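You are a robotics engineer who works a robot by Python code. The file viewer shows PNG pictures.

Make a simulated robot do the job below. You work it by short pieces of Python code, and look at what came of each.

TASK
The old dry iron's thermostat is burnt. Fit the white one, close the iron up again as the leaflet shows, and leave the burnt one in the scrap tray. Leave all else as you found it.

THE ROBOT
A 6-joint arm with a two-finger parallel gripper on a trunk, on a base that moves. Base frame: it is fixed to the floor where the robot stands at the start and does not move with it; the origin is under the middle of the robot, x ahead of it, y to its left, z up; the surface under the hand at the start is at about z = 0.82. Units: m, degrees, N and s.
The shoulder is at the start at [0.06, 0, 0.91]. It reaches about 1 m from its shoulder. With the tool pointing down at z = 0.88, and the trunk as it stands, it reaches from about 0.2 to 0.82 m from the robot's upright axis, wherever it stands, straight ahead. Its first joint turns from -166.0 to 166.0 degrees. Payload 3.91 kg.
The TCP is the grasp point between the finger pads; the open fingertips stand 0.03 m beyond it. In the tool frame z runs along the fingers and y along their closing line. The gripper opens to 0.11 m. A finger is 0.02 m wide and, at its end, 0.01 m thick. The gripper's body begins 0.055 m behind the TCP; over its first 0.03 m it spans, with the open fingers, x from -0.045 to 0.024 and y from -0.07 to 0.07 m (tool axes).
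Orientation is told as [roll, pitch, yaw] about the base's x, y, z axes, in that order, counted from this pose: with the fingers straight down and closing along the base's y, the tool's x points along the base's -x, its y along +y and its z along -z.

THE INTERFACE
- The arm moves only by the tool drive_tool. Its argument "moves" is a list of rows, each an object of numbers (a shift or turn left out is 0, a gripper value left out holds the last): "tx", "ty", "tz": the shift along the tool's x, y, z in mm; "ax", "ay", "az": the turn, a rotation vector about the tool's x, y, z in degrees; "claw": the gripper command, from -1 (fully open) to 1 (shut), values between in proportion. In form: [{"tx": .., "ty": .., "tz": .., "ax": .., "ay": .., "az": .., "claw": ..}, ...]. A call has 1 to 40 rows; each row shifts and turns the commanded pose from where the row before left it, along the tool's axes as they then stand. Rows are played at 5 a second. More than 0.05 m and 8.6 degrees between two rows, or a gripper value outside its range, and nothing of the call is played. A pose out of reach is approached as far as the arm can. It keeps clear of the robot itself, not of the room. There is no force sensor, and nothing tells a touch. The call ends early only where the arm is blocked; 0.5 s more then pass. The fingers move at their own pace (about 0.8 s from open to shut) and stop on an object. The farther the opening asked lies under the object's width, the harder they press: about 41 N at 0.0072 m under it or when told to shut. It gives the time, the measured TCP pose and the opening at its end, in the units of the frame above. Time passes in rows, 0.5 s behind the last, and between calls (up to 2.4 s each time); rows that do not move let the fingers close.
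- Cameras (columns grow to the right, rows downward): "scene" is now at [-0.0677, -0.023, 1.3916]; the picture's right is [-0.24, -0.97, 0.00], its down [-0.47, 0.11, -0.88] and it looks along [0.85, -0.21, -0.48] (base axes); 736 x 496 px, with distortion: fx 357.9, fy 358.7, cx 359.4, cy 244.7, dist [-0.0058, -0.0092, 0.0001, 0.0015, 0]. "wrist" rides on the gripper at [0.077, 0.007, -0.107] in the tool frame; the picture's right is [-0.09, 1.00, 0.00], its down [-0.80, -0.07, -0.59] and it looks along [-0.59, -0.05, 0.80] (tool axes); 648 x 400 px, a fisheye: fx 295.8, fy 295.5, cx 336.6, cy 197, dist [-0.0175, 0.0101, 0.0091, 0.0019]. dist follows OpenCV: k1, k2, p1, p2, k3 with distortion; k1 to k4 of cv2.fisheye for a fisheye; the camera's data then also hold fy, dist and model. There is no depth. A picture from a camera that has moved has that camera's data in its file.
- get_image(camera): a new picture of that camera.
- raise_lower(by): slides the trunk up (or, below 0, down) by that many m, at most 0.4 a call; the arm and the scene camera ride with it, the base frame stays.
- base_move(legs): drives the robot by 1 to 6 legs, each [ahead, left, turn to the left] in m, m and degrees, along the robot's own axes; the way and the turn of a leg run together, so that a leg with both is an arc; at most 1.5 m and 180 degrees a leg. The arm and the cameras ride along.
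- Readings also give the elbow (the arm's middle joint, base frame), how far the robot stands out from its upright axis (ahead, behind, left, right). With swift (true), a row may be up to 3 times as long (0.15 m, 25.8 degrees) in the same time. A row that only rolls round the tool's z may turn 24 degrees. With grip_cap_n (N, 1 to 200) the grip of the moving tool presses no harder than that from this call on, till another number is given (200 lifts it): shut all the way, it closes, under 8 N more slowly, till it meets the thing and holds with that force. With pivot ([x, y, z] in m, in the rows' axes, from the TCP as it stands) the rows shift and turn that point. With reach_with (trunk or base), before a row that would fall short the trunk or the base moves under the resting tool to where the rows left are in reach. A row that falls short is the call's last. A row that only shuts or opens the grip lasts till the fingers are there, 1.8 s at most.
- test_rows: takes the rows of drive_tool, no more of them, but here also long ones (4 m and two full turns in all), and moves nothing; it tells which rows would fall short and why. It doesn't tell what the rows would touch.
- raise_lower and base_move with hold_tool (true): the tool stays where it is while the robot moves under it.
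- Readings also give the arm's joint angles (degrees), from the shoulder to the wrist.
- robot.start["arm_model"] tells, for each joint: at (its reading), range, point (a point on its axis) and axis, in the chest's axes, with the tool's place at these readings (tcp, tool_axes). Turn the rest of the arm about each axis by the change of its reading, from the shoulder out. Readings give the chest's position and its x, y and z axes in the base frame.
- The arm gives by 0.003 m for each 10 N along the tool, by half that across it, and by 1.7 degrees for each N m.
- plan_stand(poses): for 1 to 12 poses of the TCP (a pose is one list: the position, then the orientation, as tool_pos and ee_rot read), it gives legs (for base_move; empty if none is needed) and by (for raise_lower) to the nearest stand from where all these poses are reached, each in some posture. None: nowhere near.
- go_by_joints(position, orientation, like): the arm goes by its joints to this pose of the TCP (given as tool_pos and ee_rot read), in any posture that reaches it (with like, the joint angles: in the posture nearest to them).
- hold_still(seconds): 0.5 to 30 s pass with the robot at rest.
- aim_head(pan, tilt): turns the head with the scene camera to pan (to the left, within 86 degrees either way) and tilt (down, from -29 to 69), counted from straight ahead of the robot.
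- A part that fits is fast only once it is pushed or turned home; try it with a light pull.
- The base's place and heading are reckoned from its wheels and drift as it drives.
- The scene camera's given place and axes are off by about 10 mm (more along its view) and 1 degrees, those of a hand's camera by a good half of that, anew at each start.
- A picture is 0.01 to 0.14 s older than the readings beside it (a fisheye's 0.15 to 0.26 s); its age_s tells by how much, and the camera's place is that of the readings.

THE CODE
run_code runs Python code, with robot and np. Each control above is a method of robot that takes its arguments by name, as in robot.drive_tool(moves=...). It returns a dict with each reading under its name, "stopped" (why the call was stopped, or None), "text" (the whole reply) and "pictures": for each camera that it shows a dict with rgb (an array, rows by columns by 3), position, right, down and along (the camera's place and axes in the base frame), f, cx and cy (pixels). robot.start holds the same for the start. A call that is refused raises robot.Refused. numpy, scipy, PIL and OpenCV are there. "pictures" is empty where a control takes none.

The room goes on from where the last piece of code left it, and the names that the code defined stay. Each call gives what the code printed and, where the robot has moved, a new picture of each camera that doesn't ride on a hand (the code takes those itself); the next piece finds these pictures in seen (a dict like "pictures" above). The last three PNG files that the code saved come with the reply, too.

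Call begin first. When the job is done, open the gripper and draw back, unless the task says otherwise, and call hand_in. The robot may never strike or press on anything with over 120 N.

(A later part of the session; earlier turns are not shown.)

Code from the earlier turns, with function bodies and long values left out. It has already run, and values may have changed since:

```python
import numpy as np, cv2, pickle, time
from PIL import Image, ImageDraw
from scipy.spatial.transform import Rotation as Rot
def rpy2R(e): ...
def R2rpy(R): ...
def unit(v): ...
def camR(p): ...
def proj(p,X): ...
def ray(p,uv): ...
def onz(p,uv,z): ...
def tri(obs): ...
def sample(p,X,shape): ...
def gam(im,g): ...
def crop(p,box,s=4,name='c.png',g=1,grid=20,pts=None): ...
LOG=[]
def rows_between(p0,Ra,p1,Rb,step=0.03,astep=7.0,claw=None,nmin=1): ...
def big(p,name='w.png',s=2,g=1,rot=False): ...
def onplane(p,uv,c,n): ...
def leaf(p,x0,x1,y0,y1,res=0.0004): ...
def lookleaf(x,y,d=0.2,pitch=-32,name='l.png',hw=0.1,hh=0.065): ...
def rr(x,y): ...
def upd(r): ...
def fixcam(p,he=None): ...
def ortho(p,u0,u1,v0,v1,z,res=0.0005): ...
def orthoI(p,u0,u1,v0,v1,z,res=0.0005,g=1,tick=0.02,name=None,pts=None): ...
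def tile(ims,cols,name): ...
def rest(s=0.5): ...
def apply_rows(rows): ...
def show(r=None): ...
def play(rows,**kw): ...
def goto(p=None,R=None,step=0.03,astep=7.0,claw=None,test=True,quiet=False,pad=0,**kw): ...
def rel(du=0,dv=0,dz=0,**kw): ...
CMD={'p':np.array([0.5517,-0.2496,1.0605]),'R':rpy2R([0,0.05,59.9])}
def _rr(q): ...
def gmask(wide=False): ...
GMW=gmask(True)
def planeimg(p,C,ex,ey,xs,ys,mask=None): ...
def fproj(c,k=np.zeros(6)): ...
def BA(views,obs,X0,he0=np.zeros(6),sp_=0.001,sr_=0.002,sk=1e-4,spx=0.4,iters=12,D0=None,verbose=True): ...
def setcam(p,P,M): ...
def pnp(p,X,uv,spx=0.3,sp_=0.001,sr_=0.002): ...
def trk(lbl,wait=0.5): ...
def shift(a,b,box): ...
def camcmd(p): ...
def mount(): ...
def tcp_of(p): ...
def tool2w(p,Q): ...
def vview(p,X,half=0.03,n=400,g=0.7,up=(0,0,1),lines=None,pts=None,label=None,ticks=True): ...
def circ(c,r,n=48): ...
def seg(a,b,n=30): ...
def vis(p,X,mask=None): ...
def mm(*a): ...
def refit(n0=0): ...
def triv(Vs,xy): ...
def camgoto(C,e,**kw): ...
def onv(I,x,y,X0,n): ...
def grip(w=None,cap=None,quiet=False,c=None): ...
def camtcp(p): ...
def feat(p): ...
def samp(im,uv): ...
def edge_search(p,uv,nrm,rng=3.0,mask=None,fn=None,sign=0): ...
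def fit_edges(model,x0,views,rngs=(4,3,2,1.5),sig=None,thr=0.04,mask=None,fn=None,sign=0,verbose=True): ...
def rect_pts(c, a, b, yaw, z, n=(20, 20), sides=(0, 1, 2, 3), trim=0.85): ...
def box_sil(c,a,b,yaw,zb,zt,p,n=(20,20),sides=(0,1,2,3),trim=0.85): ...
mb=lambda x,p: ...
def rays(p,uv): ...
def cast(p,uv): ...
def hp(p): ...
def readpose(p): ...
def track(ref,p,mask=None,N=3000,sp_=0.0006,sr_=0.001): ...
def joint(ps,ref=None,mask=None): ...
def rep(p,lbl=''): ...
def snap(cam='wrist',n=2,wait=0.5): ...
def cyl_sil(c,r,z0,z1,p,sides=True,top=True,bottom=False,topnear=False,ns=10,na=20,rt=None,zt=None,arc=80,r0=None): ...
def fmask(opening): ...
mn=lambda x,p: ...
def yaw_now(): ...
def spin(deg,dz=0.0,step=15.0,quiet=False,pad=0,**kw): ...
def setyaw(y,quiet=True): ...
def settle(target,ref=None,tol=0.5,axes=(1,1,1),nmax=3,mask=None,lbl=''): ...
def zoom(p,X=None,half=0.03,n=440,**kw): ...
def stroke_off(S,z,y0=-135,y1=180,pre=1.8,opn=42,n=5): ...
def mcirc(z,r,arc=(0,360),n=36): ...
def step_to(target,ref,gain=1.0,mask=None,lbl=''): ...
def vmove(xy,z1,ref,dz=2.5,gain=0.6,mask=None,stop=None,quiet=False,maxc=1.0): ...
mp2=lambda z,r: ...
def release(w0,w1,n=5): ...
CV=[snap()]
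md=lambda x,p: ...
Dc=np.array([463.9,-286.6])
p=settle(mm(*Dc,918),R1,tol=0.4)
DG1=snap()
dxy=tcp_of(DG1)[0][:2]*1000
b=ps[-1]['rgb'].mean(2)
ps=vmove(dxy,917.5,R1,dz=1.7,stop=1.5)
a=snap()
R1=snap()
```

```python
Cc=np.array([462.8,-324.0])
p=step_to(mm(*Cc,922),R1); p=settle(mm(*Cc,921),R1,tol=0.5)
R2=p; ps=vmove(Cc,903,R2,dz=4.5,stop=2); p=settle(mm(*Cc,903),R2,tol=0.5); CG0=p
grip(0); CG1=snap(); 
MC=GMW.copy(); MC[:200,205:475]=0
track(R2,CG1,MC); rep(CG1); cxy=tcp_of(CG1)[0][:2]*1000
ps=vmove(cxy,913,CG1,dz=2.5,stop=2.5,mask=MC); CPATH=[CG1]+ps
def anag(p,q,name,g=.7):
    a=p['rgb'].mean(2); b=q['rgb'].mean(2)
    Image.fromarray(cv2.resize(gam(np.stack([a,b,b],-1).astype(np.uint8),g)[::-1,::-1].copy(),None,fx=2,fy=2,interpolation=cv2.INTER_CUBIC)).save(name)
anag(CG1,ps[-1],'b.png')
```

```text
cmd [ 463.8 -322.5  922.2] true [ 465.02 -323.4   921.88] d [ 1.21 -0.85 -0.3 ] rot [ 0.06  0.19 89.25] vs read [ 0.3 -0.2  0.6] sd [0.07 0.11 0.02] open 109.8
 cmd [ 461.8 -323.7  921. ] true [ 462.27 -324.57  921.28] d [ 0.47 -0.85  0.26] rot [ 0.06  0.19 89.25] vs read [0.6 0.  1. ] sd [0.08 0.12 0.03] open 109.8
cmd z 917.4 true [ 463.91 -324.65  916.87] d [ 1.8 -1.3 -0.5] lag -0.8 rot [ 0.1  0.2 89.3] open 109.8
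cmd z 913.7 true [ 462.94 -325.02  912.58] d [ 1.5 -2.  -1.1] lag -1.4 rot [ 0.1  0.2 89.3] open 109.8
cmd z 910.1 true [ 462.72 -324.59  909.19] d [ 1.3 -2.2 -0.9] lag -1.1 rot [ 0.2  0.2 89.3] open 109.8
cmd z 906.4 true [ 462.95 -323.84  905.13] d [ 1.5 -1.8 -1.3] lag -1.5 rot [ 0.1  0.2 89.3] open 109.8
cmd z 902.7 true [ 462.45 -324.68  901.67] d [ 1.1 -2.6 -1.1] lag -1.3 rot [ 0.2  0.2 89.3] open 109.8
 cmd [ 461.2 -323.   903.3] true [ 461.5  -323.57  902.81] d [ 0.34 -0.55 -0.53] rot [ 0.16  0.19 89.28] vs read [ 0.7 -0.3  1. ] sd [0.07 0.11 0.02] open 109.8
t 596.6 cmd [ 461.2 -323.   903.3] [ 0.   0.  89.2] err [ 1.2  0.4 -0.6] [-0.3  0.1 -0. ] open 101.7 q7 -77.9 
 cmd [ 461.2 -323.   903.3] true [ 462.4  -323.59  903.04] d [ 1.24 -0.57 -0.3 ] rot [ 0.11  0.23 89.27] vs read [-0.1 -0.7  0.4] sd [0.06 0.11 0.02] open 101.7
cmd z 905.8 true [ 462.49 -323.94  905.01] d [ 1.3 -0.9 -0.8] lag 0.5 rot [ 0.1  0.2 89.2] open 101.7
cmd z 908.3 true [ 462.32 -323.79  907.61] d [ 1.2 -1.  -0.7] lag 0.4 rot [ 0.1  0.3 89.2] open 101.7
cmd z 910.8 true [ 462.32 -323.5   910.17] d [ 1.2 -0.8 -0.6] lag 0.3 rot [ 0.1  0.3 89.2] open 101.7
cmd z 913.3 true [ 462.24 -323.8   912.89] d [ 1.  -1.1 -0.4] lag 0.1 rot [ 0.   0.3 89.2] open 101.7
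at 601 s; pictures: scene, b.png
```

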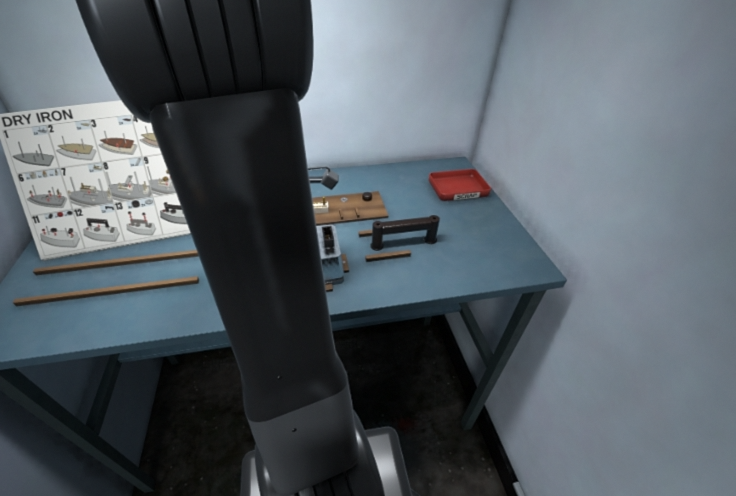

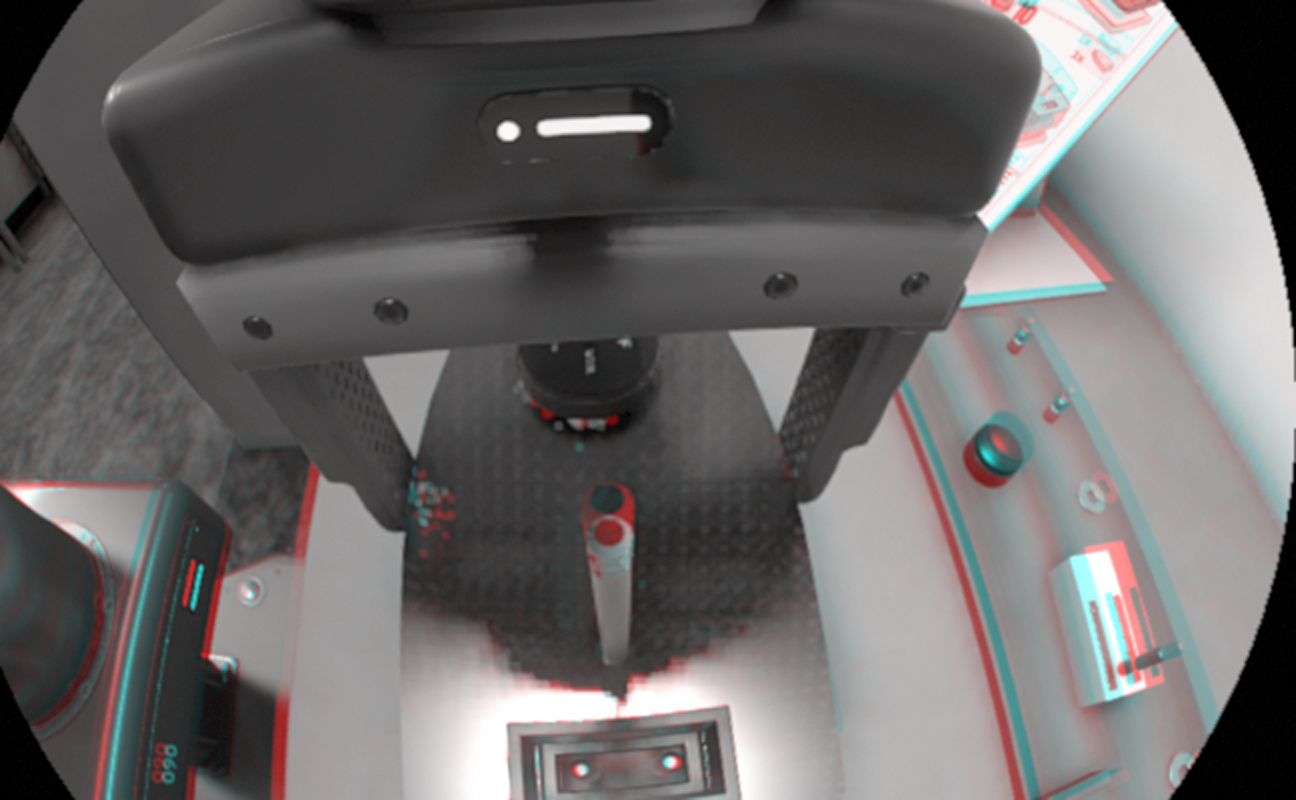

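```python
for z1,dz in ((933,5),(953,5),(970,4),(982,2.4),(1002,7),(1026,8),(1052,9)):
    ps=vmove(cxy,z1,CPATH[-1],dz=dz,stop=2.5,gain=0.5,mask=MC,quiet=(z1>1000)); CPATH+=ps
    if abs(tcp_of(ps[-1])[0][2]*1000-z1)>2.5: break
rep(CPATH[-1]); anag(CG1,CPATH[-1],'b.png')
tile([zoom(q,X=tcp_of(q)[0]+mm(0,-46,-18),half=0.015,n=300) for q in CPATH[15:25]],5,'a.png')
```

```text
cmd z 917.3 true [ 462.89 -323.54  917.19] d [ 1.6 -0.9 -0.1] lag -0.3 rot [ 0.1  0.3 89.2] open 101.7
cmd z 921.3 true [ 462.09 -322.71  921.56] d [ 1.1 -0.   0.2] lag -0.6 rot [-0.1  0.3 89.2] open 101.7
cmd z 925.4 true [ 462.05 -323.28  925.18] d [ 0.9 -0.2 -0.2] lag -0.2 rot [-0.   0.3 89.2] open 101.7
cmd z 929.4 true [ 461.96 -322.6   929.29] d [ 0.6  0.7 -0.1] lag -0.3 rot [-0.   0.3 89.2] open 101.7
cmd z 933.4 true [ 462.3  -323.8   933.21] d [ 0.7 -0.  -0.2] lag -0.2 rot [ 0.   0.3 89.2] open 101.7
cmd z 938.4 true [ 461.96 -323.87  937.88] d [ 0.3 -0.2 -0.5] lag 0.3 rot [-0.1  0.2 89.2] open 101.9
cmd z 943.3 true [ 461.97 -323.63  942.84] d [ 0.1 -0.1 -0.5] lag 0.3 rot [-0.   0.3 89.2] open 101.9
cmd z 948.3 true [ 463.11 -323.17  947.82] d [ 1.   0.3 -0.4] lag 0.2 rot [-0.1  0.4 89.1] open 101.9
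cmd z 953.2 true [ 462.49 -323.64  952.35] d [ 0.8  0.1 -0.8] lag 0.6 rot [-0.1  0.3 89.2] open 101.9
cmd z 956.7 true [ 463.09 -323.77  955.88] d [ 1.4 -0.1 -0.8] lag -0.0 rot [-0.1  0.3 89.2] open 101.4
cmd z 960.3 true [ 462.95 -323.92  958.7 ] d [ 1.6 -0.3 -1.6] lag 0.7 rot [-0.1  0.3 89.1] open 101.4
cmd z 963.8 true [ 462.82 -323.8   963.01] d [ 1.8 -0.4 -0.8] lag -0.1 rot [-0.2  0.2 89. ] open 101.4
cmd z 967.3 true [ 462.45 -323.78  964.62] d [ 1.6 -0.5 -2.7] lag 1.9 rot [-0.1  0.  88.9] open 101.4
cmd z 970.8 true [ 462.29 -324.04  966.15] d [ 1.5 -0.8 -4.7] lag 3.8 rot [-0.1 -0.1 89. ] open 101.4
lag: stop
 cmd [ 460.8 -323.2  970.8] true [ 462.29 -324.04  966.15] d [ 1.46 -0.81 -4.69] rot [-0.14 -0.1  88.98] vs read [-1.1  0.8 -0.2] sd [0.08 0.16 0.18] open 101.4
at 616 s; pictures: scene, b.png, a.png
```

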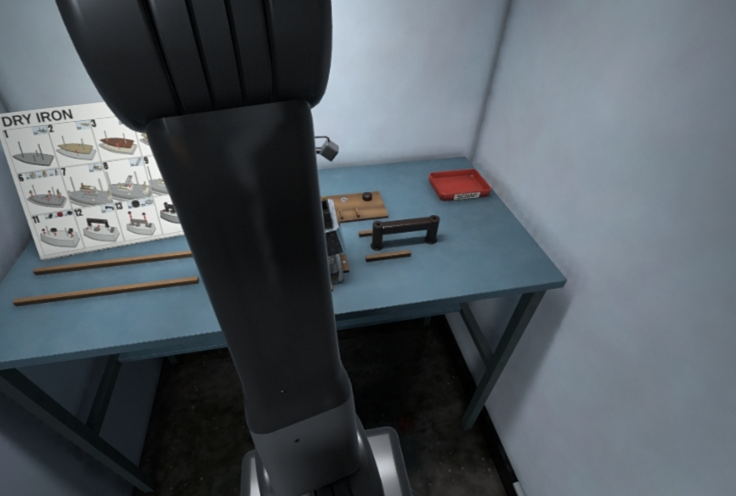

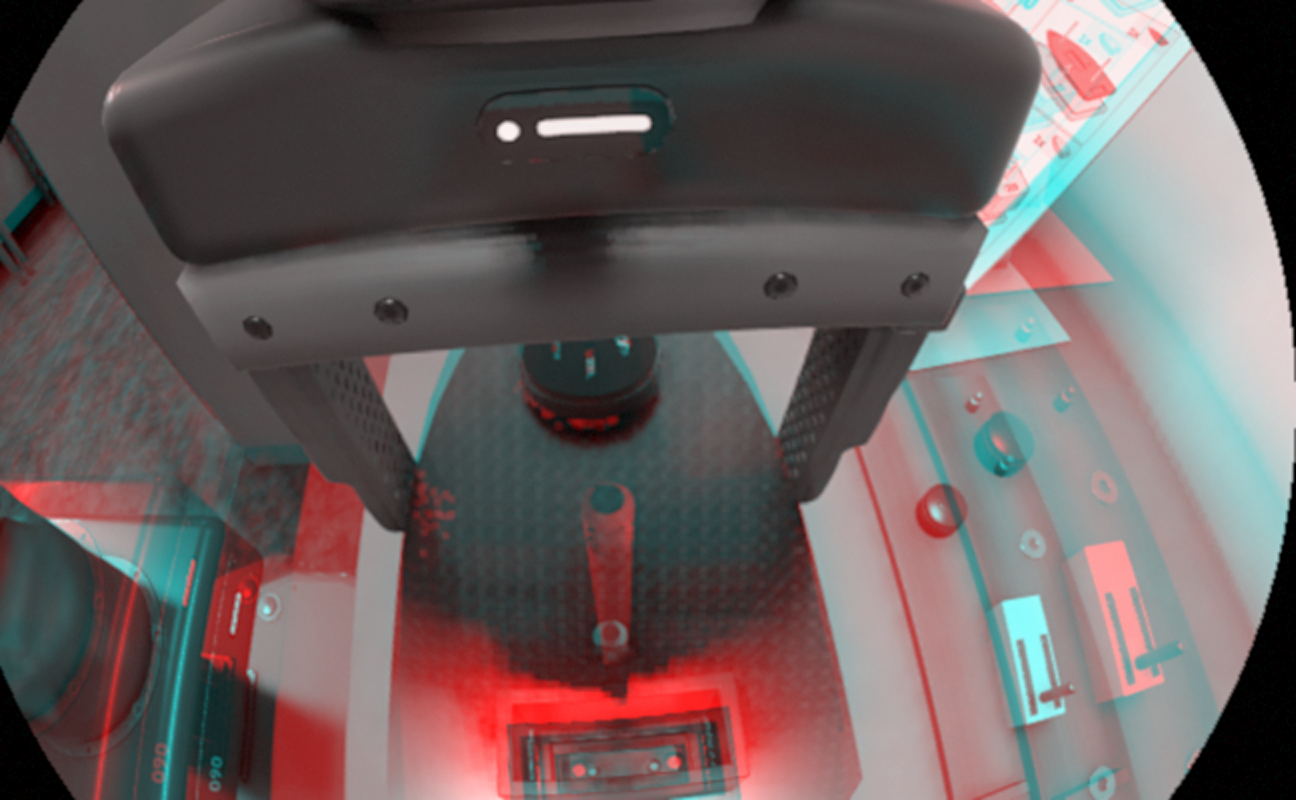

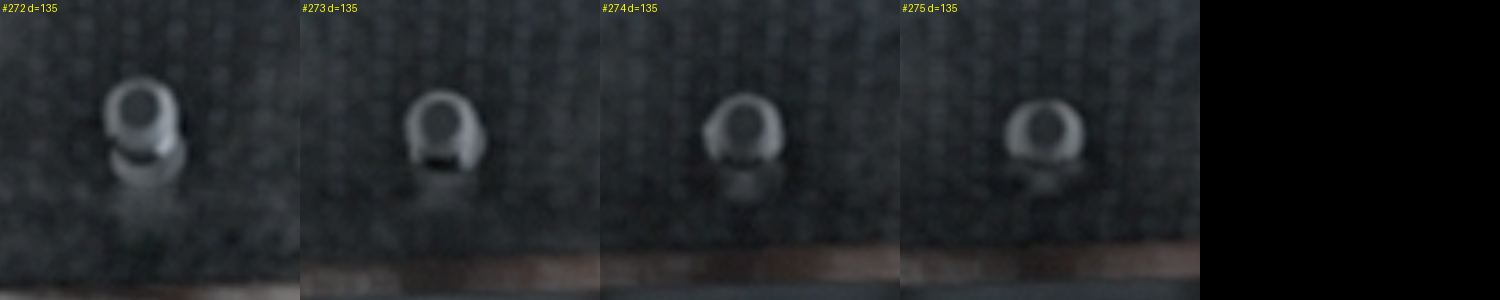

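```python
rel(dz=-5,step=0.002); p=snap(); track(CPATH[-3],p,MC); rep(p)
tile([cv2.resize(gam(q['rgb'],.7)[::-1,::-1][160:,190:440].copy(),None,fx=1.25,fy=1.25,interpolation=cv2.INTER_CUBIC) for q in [CPATH[i] for i in (0,4,7,9,10,11,12,13,14,15,16,17,18)]+[p]],5,'a.png')
print([round(q['cp'][2]*1000) for q in CPATH])
```

```text
t 616.6 cmd [ 460.8 -323.2  965.8] [ 0.   0.  89.2] err [ 1.6 -1.1  0.6] [ 0.  -0.  -0.1] open 101.4 q7 -78.2 
 cmd [ 460.8 -323.2  965.8] true [ 462.33 -323.83  966.48] d [ 1.5  -0.6   0.64] rot [-0.22  0.16 89.01] vs read [-0.8  0.4  0.5] sd [0.07 0.13 0.14] open 101.4
[903, 906, 908, 911, 913, 917, 921, 925, 929, 933, 938, 943, 948, 953, 957, 960, 964, 967, 971]
at 617 s; pictures: scene, a.png
```

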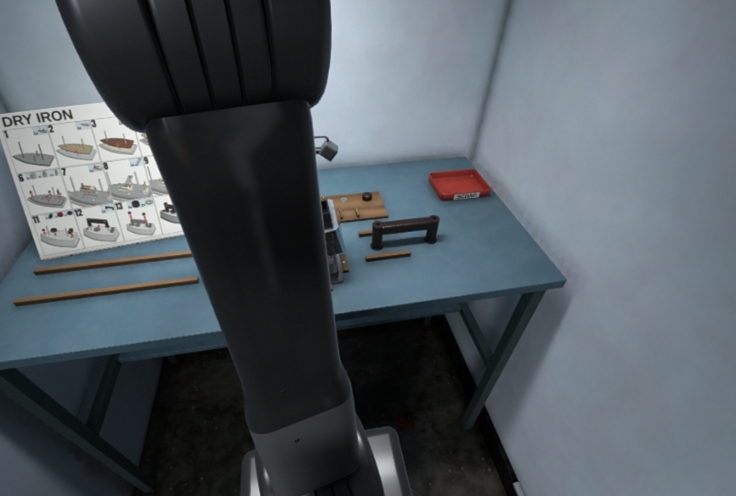

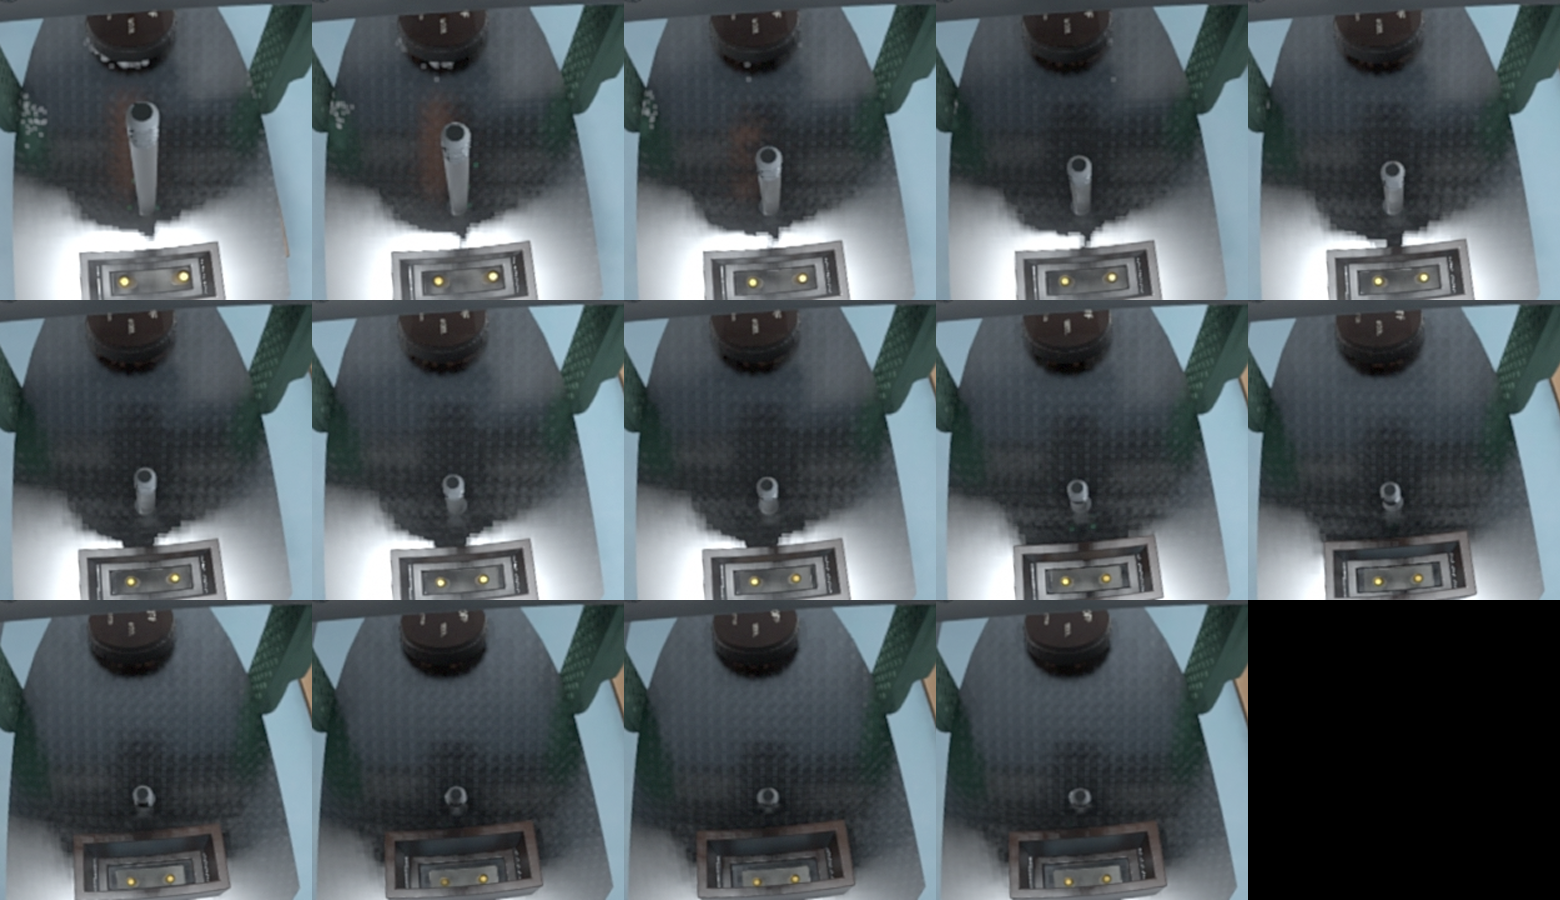

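```python
ps=vmove(cxy,954,CPATH[-4],dz=2.0,stop=4.5,gain=0.3,mask=MC)
def ctile(L,name='a.png',cols=5): tile([cv2.resize(gam(q['rgb'],.7)[::-1,::-1][160:,190:440].copy(),None,fx=1.25,fy=1.25,interpolation=cv2.INTER_CUBIC) for q in L],cols,name)
ctile(ps); anag(CG1,ps[-1],'b.png')
```

```text
cmd z 964.1 true [ 461.57 -323.85  964.54] d [ 0.7 -0.7  0.5] lag -0.2 rot [-0.2  0.1 89. ] open 101.4
cmd z 962.3 true [ 461.59 -324.01  962.04] d [ 0.5 -0.9 -0.2] lag -0.9 rot [-0.1  0.2 89.2] open 101.4
cmd z 960.5 true [ 461.66 -324.08  961.18] d [ 0.3 -1.1  0.7] lag 0.0 rot [-0.1  0.1 89.2] open 101.4
cmd z 958.7 true [ 462.06 -324.09  958.99] d [ 0.5 -1.3  0.3] lag -0.4 rot [-0.1  0.3 89.1] open 101.4
cmd z 956.9 true [ 461.81 -323.94  956.48] d [ 0.1 -1.3 -0.5] lag -1.1 rot [-0.   0.4 89.1] open 101.4
cmd z 955.1 true [ 462.27 -324.06  954.03] d [ 0.4 -1.5 -1.1] lag -1.8 rot [ 0.   0.3 89.1] open 101.4
cmd z 953.4 true [ 461.99 -324.11  952.66] d [ 0.1 -1.7 -0.7] lag -1.3 rot [ 0.   0.3 89.2] open 101.4
at 624 s; pictures: scene, a.png, b.png
```

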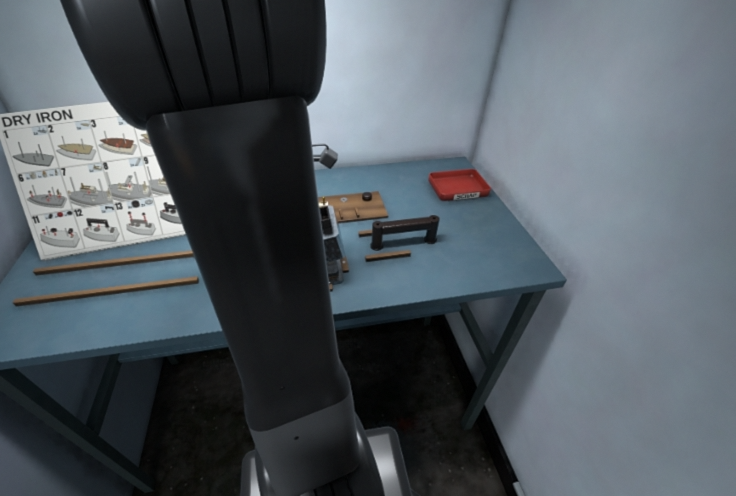

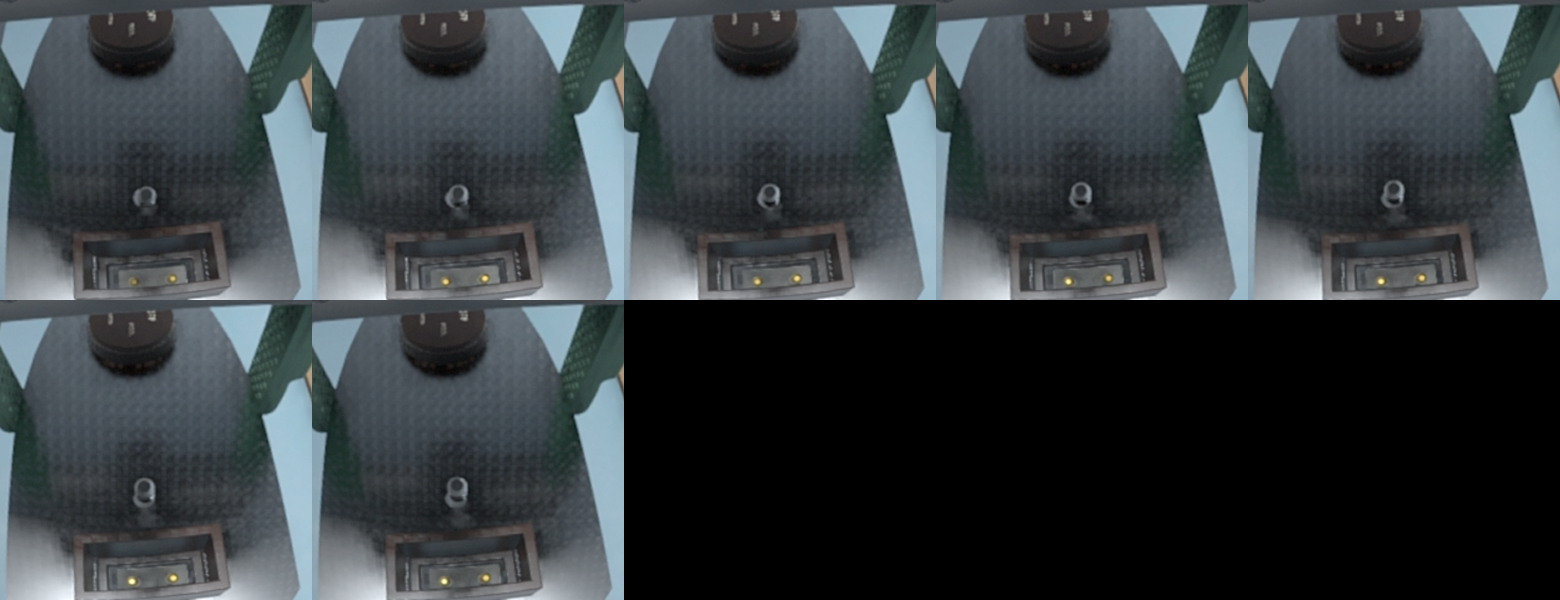

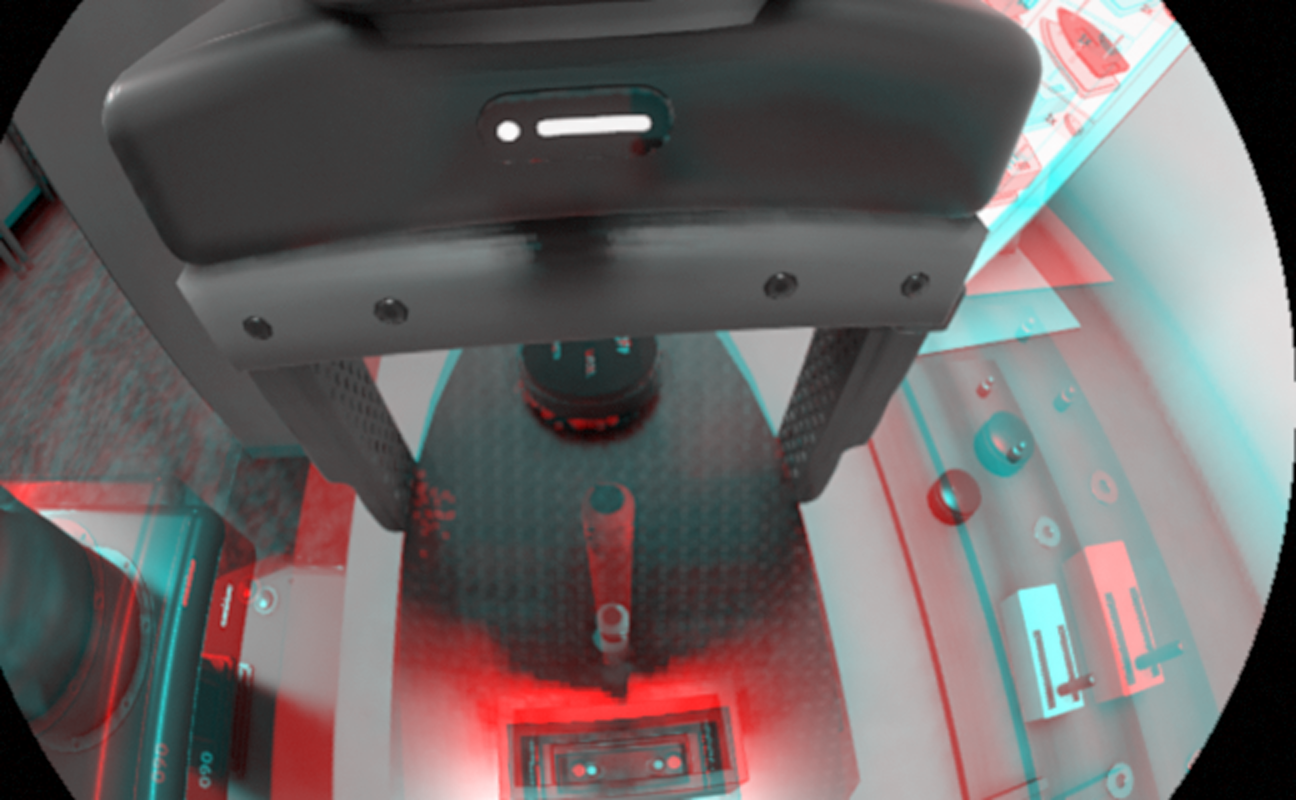

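```python
DOWN1=ps
# outline of the cover's top and the shroud's rim in the tool frame, from the first grip picture
def outline(p,z=0.8848,vs=None):
    P=[]
    for v in vs:
        for s in (1,-1):
            hw=np.interp(-v,[240,260,280,300,320,340,370,400],[28.5,37.5,43.5,47.5,49.3,49.8,49,47.6]); X=mm(462.9+(v+324)*0.011+s*hw,v,z*1000)
            uv=proj(p,X); n=proj(p,X+mm(s,0,0))-uv; n/=np.linalg.norm(n)
            d,g,ok=edge_search(p,uv,n,4,fmask(p['open']))
            if ok[0] and g[0]>0.08: P.append(np.r_[onz(p,uv[0]+d[0]*n[0],z),s])
    return np.array(P)
OL=outline(CG1,vs=np.arange(-262,-400,-3.0)); print(len(OL))
Va=vview(CV[1],mm(462,-402,900),0.035,500); Vb=vview(CV[2],mm(462,-402,900),0.035,500); Vc=vview(CG1,mm(462,-395,900),0.035,500,pts=OL[:,:3])
tile([Va,Vb,Vc],3,'a.png')
mst=mcirc(958,2.0)
tile([vview(q,mm(462.4,-370.3,958),0.008,200,lines=[circ(mm(462.4,-370.3,958),0.002,24),circ(mm(462.4,-370.3,956.5),0.003,24)]) for q in CPATH+DOWN1[-2:]],7,'b.png')
```

```text
53
at 624 s; pictures: a.png, b.png
```

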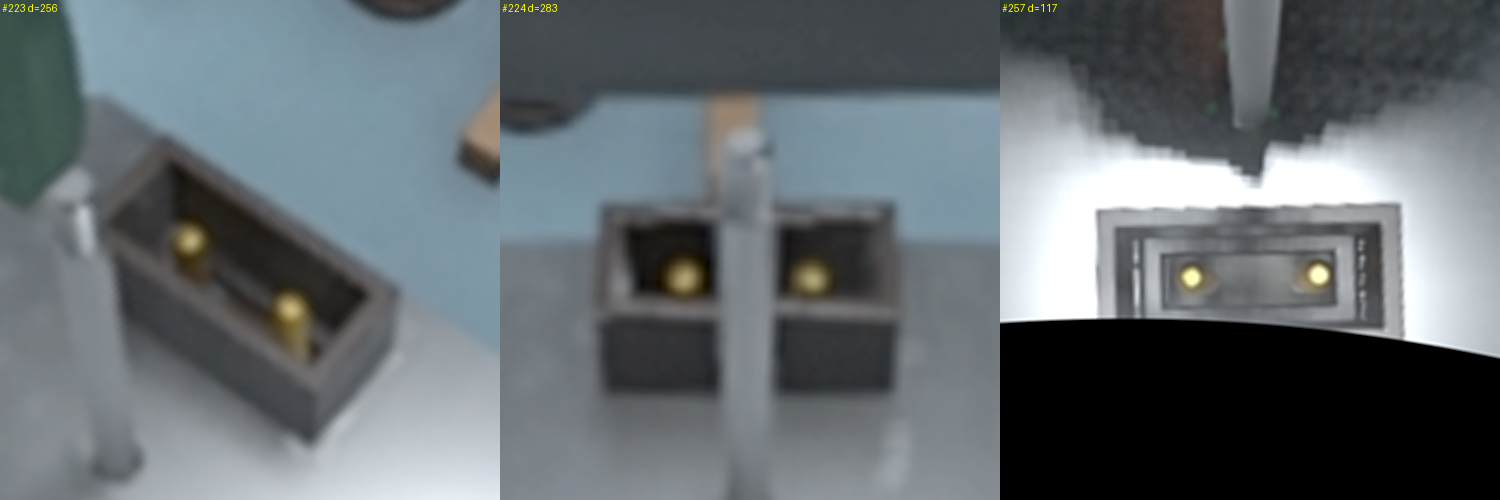

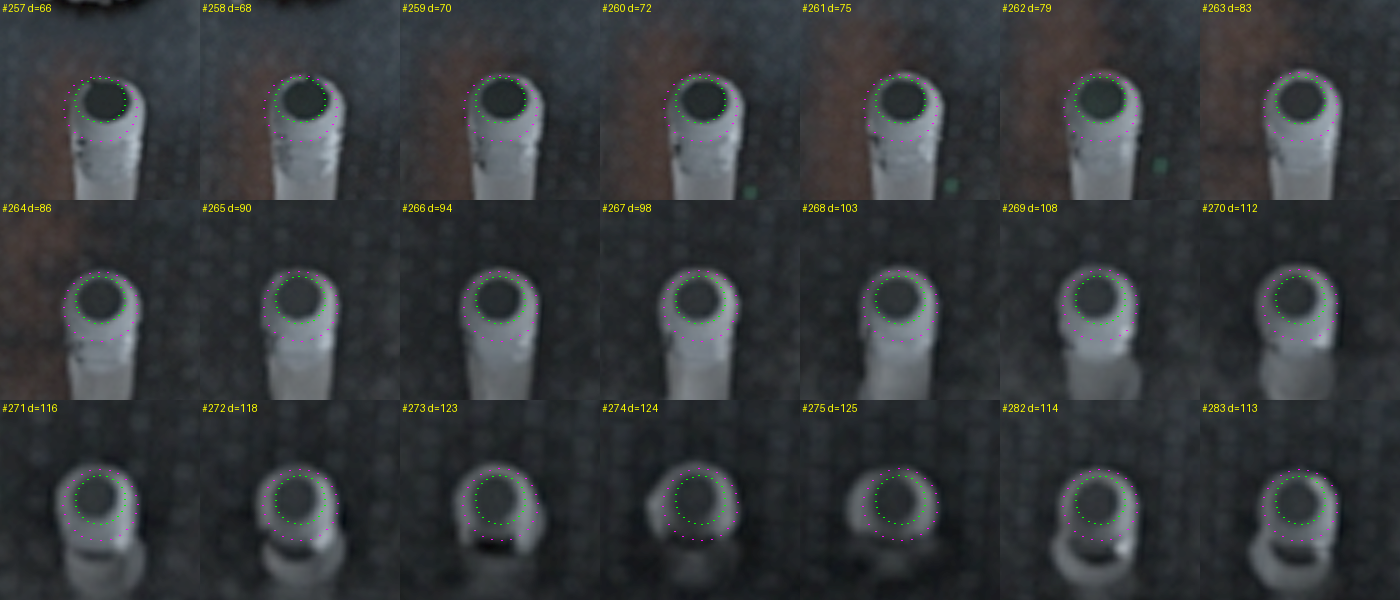

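```python
c1=triv([Va,Vb],[(167,138),(101,204)]); c2=triv([Va,Vb],[(398,288),(396,203)]); c3=triv([Va,Vb,Vc],[(318,365),(397,318),(98,210)]); c4=triv([Vb,Vc],[(98,318),(401,204)])
ZS=0.9025
# cover model in the CG1 world frame (cover on its seat)
def refine_line(p,a,b,z,n=14,rng=3):
    X=seg(a,b,n); uv=proj(p,X); t=uv[-1]-uv[0]; t/=np.linalg.norm(t); nr=np.tile([t[1],-t[0]],(n,1))
    d,g,ok=edge_search(p,uv,nr,rng); Q=np.array([onz(p,q,z) for q in uv+nr*d[:,None]])[ok]
    c=Q.mean(0); w=np.linalg.svd(Q-c)[2][0]; s=(Q-c)@w
    return c+s[:,None]*w,np.tile(w,(len(Q),1))
sa=onz(CG1,Vc.back(98,210),ZS); sb=onz(CG1,Vc.back(401,204),ZS); print(sa,sb)
L1=refine_line(CG1,sa+mm(3,0,0),sb-mm(3,0,0),ZS,rng=1.5); L2=refine_line(CG1,sa-mm(0,2,0),sa-mm(0.2,13,0),ZS,6,1.5); L3=refine_line(CG1,sb-mm(0,2,0),sb-mm(0.2,13,0),ZS,6,1.5)
OP=[];OT=[]
for s in (1,-1):
    Q=OL[OL[:,3]==s]; co=np.polyfit(Q[:,1]+0.33,Q[:,0],3); print(np.abs(np.polyval(co,Q[:,1]+.33)-Q[:,0]).max())
    OP.append(np.c_[np.polyval(co,Q[:,1]+.33),Q[:,1],Q[:,2]]); OT.append(np.c_[np.polyval(np.polyder(co),Q[:,1]+.33),np.ones(len(Q)),np.zeros(len(Q))])
CMP=np.vstack(OP+[L1[0],L2[0],L3[0]]); CMT=np.vstack(OT+[L1[1],L2[1],L3[1]])
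CORG=mm(463.3,-307.3,884.8)
def cov_model(x,p):
    R=Rot.from_euler('xyz',x[3:6],degrees=True).as_matrix()
    return (CMP-CORG)@R.T+CORG+x[:3]/1000,CMT@R.T
def cov_pose(p,x0=None,rngs=(4,3,2,1.5),verbose=False):
    if x0 is None: x0=np.r_[(tcp_of(p)[0]-tcp_of(CG1)[0])*1000,0,0,0]
    return fit_edges(cov_model,x0,[p],rngs=rngs,sig=[3,3,3,4,2,2],mask=fmask(p['open']),verbose=verbose)
x=np.zeros(6); prev=CG1; CP=[]
for q in CPATH+DOWN1:
    x0=x+np.r_[(tcp_of(q)[0]-tcp_of(prev)[0])*1000,0,0,0]
    if q['id'] in (271,272,273): x0[3]-=2; x0[2]-=0.7
    x=cov_pose(q,x0,rngs=(5,4,3,2,1.5)); prev=q; CP.append(x); print(q['id'],np.round(x,2))
crop(q,(190,0,480,240),4,'a.png',g=.7,pts=proj(q,cov_model(x,q)[0]))
```

```text
[ 482.78 -409.57  900.63] [[-0.2, 0.4], [-0.3, -0.3]]
[ 441.3  -408.35  902.39] [[0.0, -0.1], [0.0, 0.0]]
[ 442.16 -389.67  903.29] [[2.4, -1.4], [0.1, 2.0], [-1.8, -1.2]]
[ 482.92 -389.32  901.3 ] [[0.3, 0.0], [0.7, -0.0]]
[ 0.4414 -0.3891  0.9025] [ 0.483  -0.3895  0.9025]
0.0002691555850006244
0.0001992755032893534
257 [-0.   -0.02 -0.03 -0.03  0.01 -0.  ]
258 [ 0.28 -0.17  1.72 -0.02  0.5  -0.23]
259 [-0.01 -0.06  4.26 -0.32  0.16 -0.13]
260 [-0.01  0.22  6.83 -0.3   0.19 -0.1 ]
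261 [-0.05 -0.07  9.55 -0.25  0.15 -0.12]
262 [ 0.61  0.21 13.82 -0.28  0.23 -0.17]
263 [-0.11  1.06 18.13 -0.32  0.21 -0.18]
264 [-0.24  0.49 21.73 -0.54  0.   -0.14]
265 [-0.28  1.22 25.77 -0.54  0.13 -0.2 ]
266 [ 0.    0.01 29.69 -0.61  0.09 -0.15]
267 [-0.27  0.11 34.1  -1.15  0.06 -0.2 ]
268 [-0.26  0.34 38.92 -1.44  0.09 -0.21]
269 [ 0.94  0.8  43.88 -1.4   0.11 -0.26]
270 [ 0.22  0.36 48.39 -1.53  0.01 -0.17]
271 [ 0.9   0.41 51.17 -3.03  0.05 -0.23]
272 [ 0.72  0.64 53.09 -4.77 -0.13 -0.27]
273 [ 0.85 -0.72 56.75 -6.69  0.27 -0.53]
274 [ 0.32 -0.51 57.92 -7.62  0.06 -0.56]
275 [ 0.09 -0.7  59.38 -7.76 -0.14 -0.48]
277 [-0.48 -0.7  57.9  -7.42  0.08 -0.49]
278 [-0.54 -0.82 55.5  -7.21  0.1  -0.36]
279 [-0.36 -0.88 54.69 -6.92  0.45 -0.43]
280 [ 0.05 -1.04 52.52 -6.99  0.46 -0.46]
281 [-0.28 -0.94 50.06 -6.97  0.44 -0.44]
282 [ 0.21 -1.07 47.65 -6.89  0.61 -0.49]
283 [-0.09 -1.11 46.24 -6.96  0.56 -0.41]
at 624 s; pictures: a.png
```

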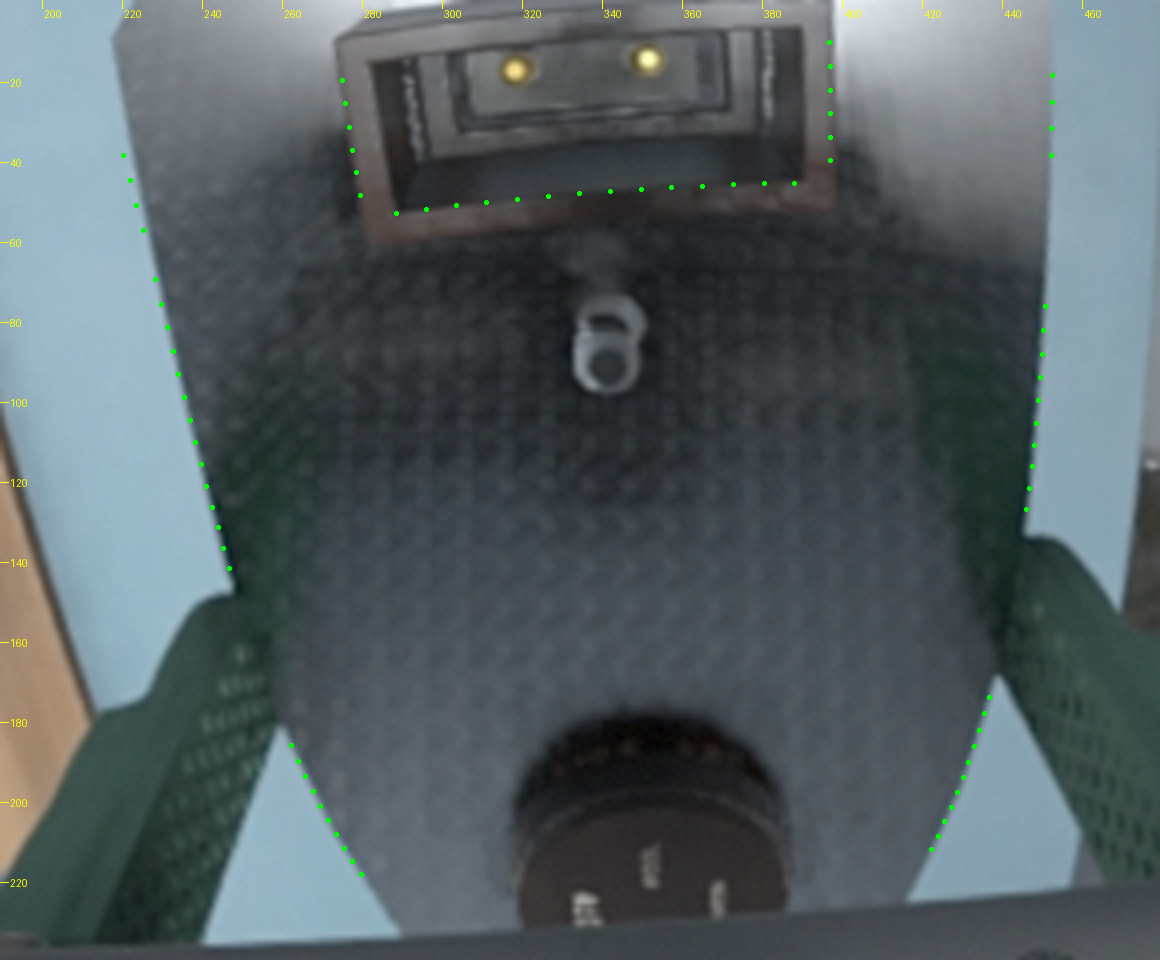

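```python
q=DOWN1[-1]; x=cov_pose(q,CP[-1]+[0,2.5,0,0,0,0],rngs=(2.5,2,1.5),verbose=True)
def rot_about(P,rv_deg,n=1,quiet=True):
    Q=Rot.from_rotvec(np.radians(rv_deg)).as_matrix(); T=tcp_of(LOG[-1])[0]
    goto(CMD['p']+(Q@(T-P)+P-T),Q@CMD['R'],astep=np.linalg.norm(rv_deg)/n+1e-6,quiet=quiet,test=False)
ref=q; L=[]
for i in range(4):
    rot_about(CORG+x[:3]/1000,[1.7,0,0],2); p=snap(n=1); track(ref,p,MC); x=cov_pose(p,x+[0,0,0,1.7,0,0],rngs=(2.5,2,1.5)); print(np.round(x,2)); rep(p); L.append(p)
crop(p,(190,0,480,240),3,'a.png',g=.7,pts=proj(p,cov_model(x,p)[0]))
```

```text
fit [-0.27  0.98 45.45 -7.63  0.1  -0.3 ] sd [0.13 0.13 0.12 0.13 0.21 0.12] n/med [(67, 0.22)]
[-0.48  0.79 45.15 -6.31 -0.05 -0.21]
 cmd [ 461.9 -323.1  952.8] true [ 461.64 -324.95  951.98] d [-0.25 -1.88 -0.84] rot [-0.24 -1.39 89.29] vs read [0.2 0.1 0.2] sd [0.05 0.1  0.03] open 101.4
[-0.46  1.2  43.84 -5.59  0.14 -0.11]
 cmd [ 461.9 -323.7  952.3] true [ 461.81 -325.62  950.67] d [-0.08 -1.91 -1.6 ] rot [ 0.01 -3.19 89.27] vs read [-0.2 -0.8  0.7] sd [0.07 0.11 0.03] open 101.4
[-0.56  0.95 43.48 -5.2  -0.13 -0.05]
 cmd [ 461.9 -324.4  951.7] true [ 461.62 -326.54  950.28] d [-0.27 -2.18 -1.4 ] rot [-0.24 -4.55 89.35] vs read [ 0.1 -0.5  1.3] sd [0.07 0.12 0.05] open 101.4
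[-0.62  0.88 42.36 -4.63 -0.35 -0.04]
 cmd [ 461.9 -325.   951.1] true [ 461.63 -327.4   949.15] d [-0.25 -2.4  -1.92] rot [-0.25 -6.28 89.36] vs read [-0.  -0.1  1.4] sd [0.08 0.12 0.05] open 101.4
at 629 s; pictures: scene, a.png
```

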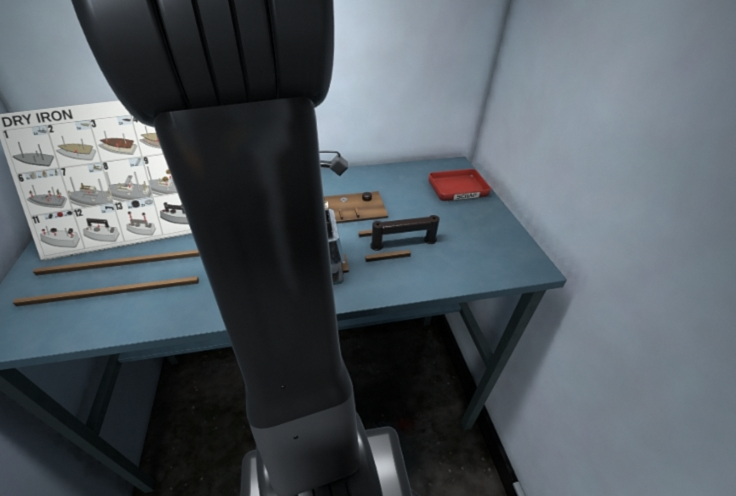

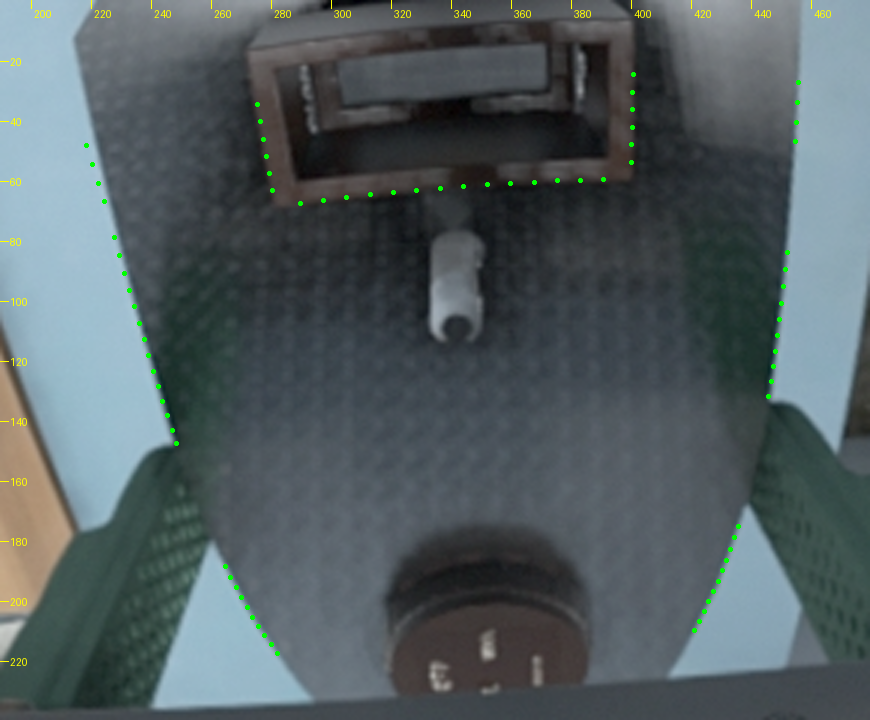

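```python
def cov_step(dz,x,ref,tgt=(0,0.3),gain=0.6,maxc=0.8):
    e=np.clip((np.array(tgt)-x[:2])*gain,-maxc,maxc); T0=tcp_of(LOG[-1])[0]
    rel(du=e[0],dv=e[1],dz=dz,quiet=True); p=snap(n=1); track(ref,p,MC); T=tcp_of(p)[0]
    x=cov_pose(p,x+np.r_[(T-T0)*1000,0,0,0],rngs=(3,2,1.5))
    print(p['id'],'cover',np.round(x,2),'tcp',np.round(T*1000,1),'d',np.round((T-CMD['p'])*1000,1),'open %.1f'%(p['open']*1000)); return p,x
ref=p; L=[]
for i in range(20):
    p,x=cov_step(-4 if x[2]>16 else -2,x,ref); L.append(p)
    if i%4==3: ref=p
    if x[2]<0.3 or (tcp_of(p)[0][2]-CMD['p'][2])>0.0008: break
crop(p,(190,0,480,240),3,'a.png',g=.7,pts=proj(p,cov_model(x,p)[0]))
```

```text
288 cover [ 0.21  1.05 39.25 -4.86  0.28 -0.13] tcp [ 462.6 -327.6  946.2] d [ 0.3 -2.2 -0.9] open 101.4
289 cover [ 0.21  0.95 34.73 -4.82  0.14 -0.04] tcp [ 462.6 -327.6  941.7] d [ 0.5 -1.8 -1.4] open 101.4
290 cover [ 0.19  0.42 30.71 -4.82  0.14 -0.05] tcp [ 462.6 -328.3  937.7] d [ 0.6 -2.1 -1.4] open 101.4
291 cover [ 1.02 -0.06 26.12 -4.75  0.04 -0.02] tcp [ 463.5 -328.8  933.1] d [ 1.6 -2.5 -2. ] open 101.4
292 cover [ 0.49  0.25 22.03 -4.93 -0.02  0.01] tcp [ 463.  -328.5  929.1] d [ 1.8 -2.4 -2. ] open 101.4
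293 cover [-0.45 -0.03 18.52 -4.91  0.09 -0.03] tcp [ 462.  -328.8  925.6] d [ 1.  -2.8 -1.5] open 101.4
294 cover [-0.5   0.3  14.95 -5.04  0.02 -0.  ] tcp [ 462.  -328.6  922.1] d [ 0.7 -2.8 -1. ] open 101.4
295 cover [-0.53  0.46 12.86 -5.21 -0.03  0.08] tcp [ 462.  -328.3  920. ] d [ 0.5 -2.5 -1.1] open 101.4
296 cover [-0.48  0.81 11.39 -5.15  0.08  0.01] tcp [ 462.  -328.1  918.6] d [ 0.1 -2.2 -0.5] open 101.4
297 cover [-0.49  0.36 10.1  -4.81  0.04 -0.03] tcp [ 462.  -328.3  917.1] d [-0.2 -2.1  0. ] open 101.4
298 cover [ 0.27  0.47  8.17 -3.95  0.1  -0.02] tcp [ 462.8 -328.1  914.8] d [ 0.3 -1.8 -0.3] open 101.4
299 cover [ 0.13  0.66  6.74 -3.37  0.33 -0.01] tcp [ 462.5 -327.6  913. ] d [ 0.2 -1.3 -0.1] open 101.3
300 cover [ 0.94  0.72  4.91 -2.3   0.39 -0.07] tcp [ 463.3 -327.4  910.7] d [ 1.1 -0.8 -0.4] open 101.3
301 cover [ 0.3   0.05  2.84 -1.15  0.48 -0.1 ] tcp [ 462.6 -327.7  908.1] d [ 1.  -0.9 -1. ] open 101.3
302 cover [-0.09 -0.66  1.8  -0.69  0.5  -0.18] tcp [ 462.2 -328.3  906.8] d [ 0.7 -1.6 -0.3] open 101.3
303 cover [-0.24 -0.63  0.2   0.05  0.14 -0.05] tcp [ 462.2 -328.   904.8] d [ 0.7 -1.9 -0.2] open 101.3
at 646 s; pictures: scene, a.png
```

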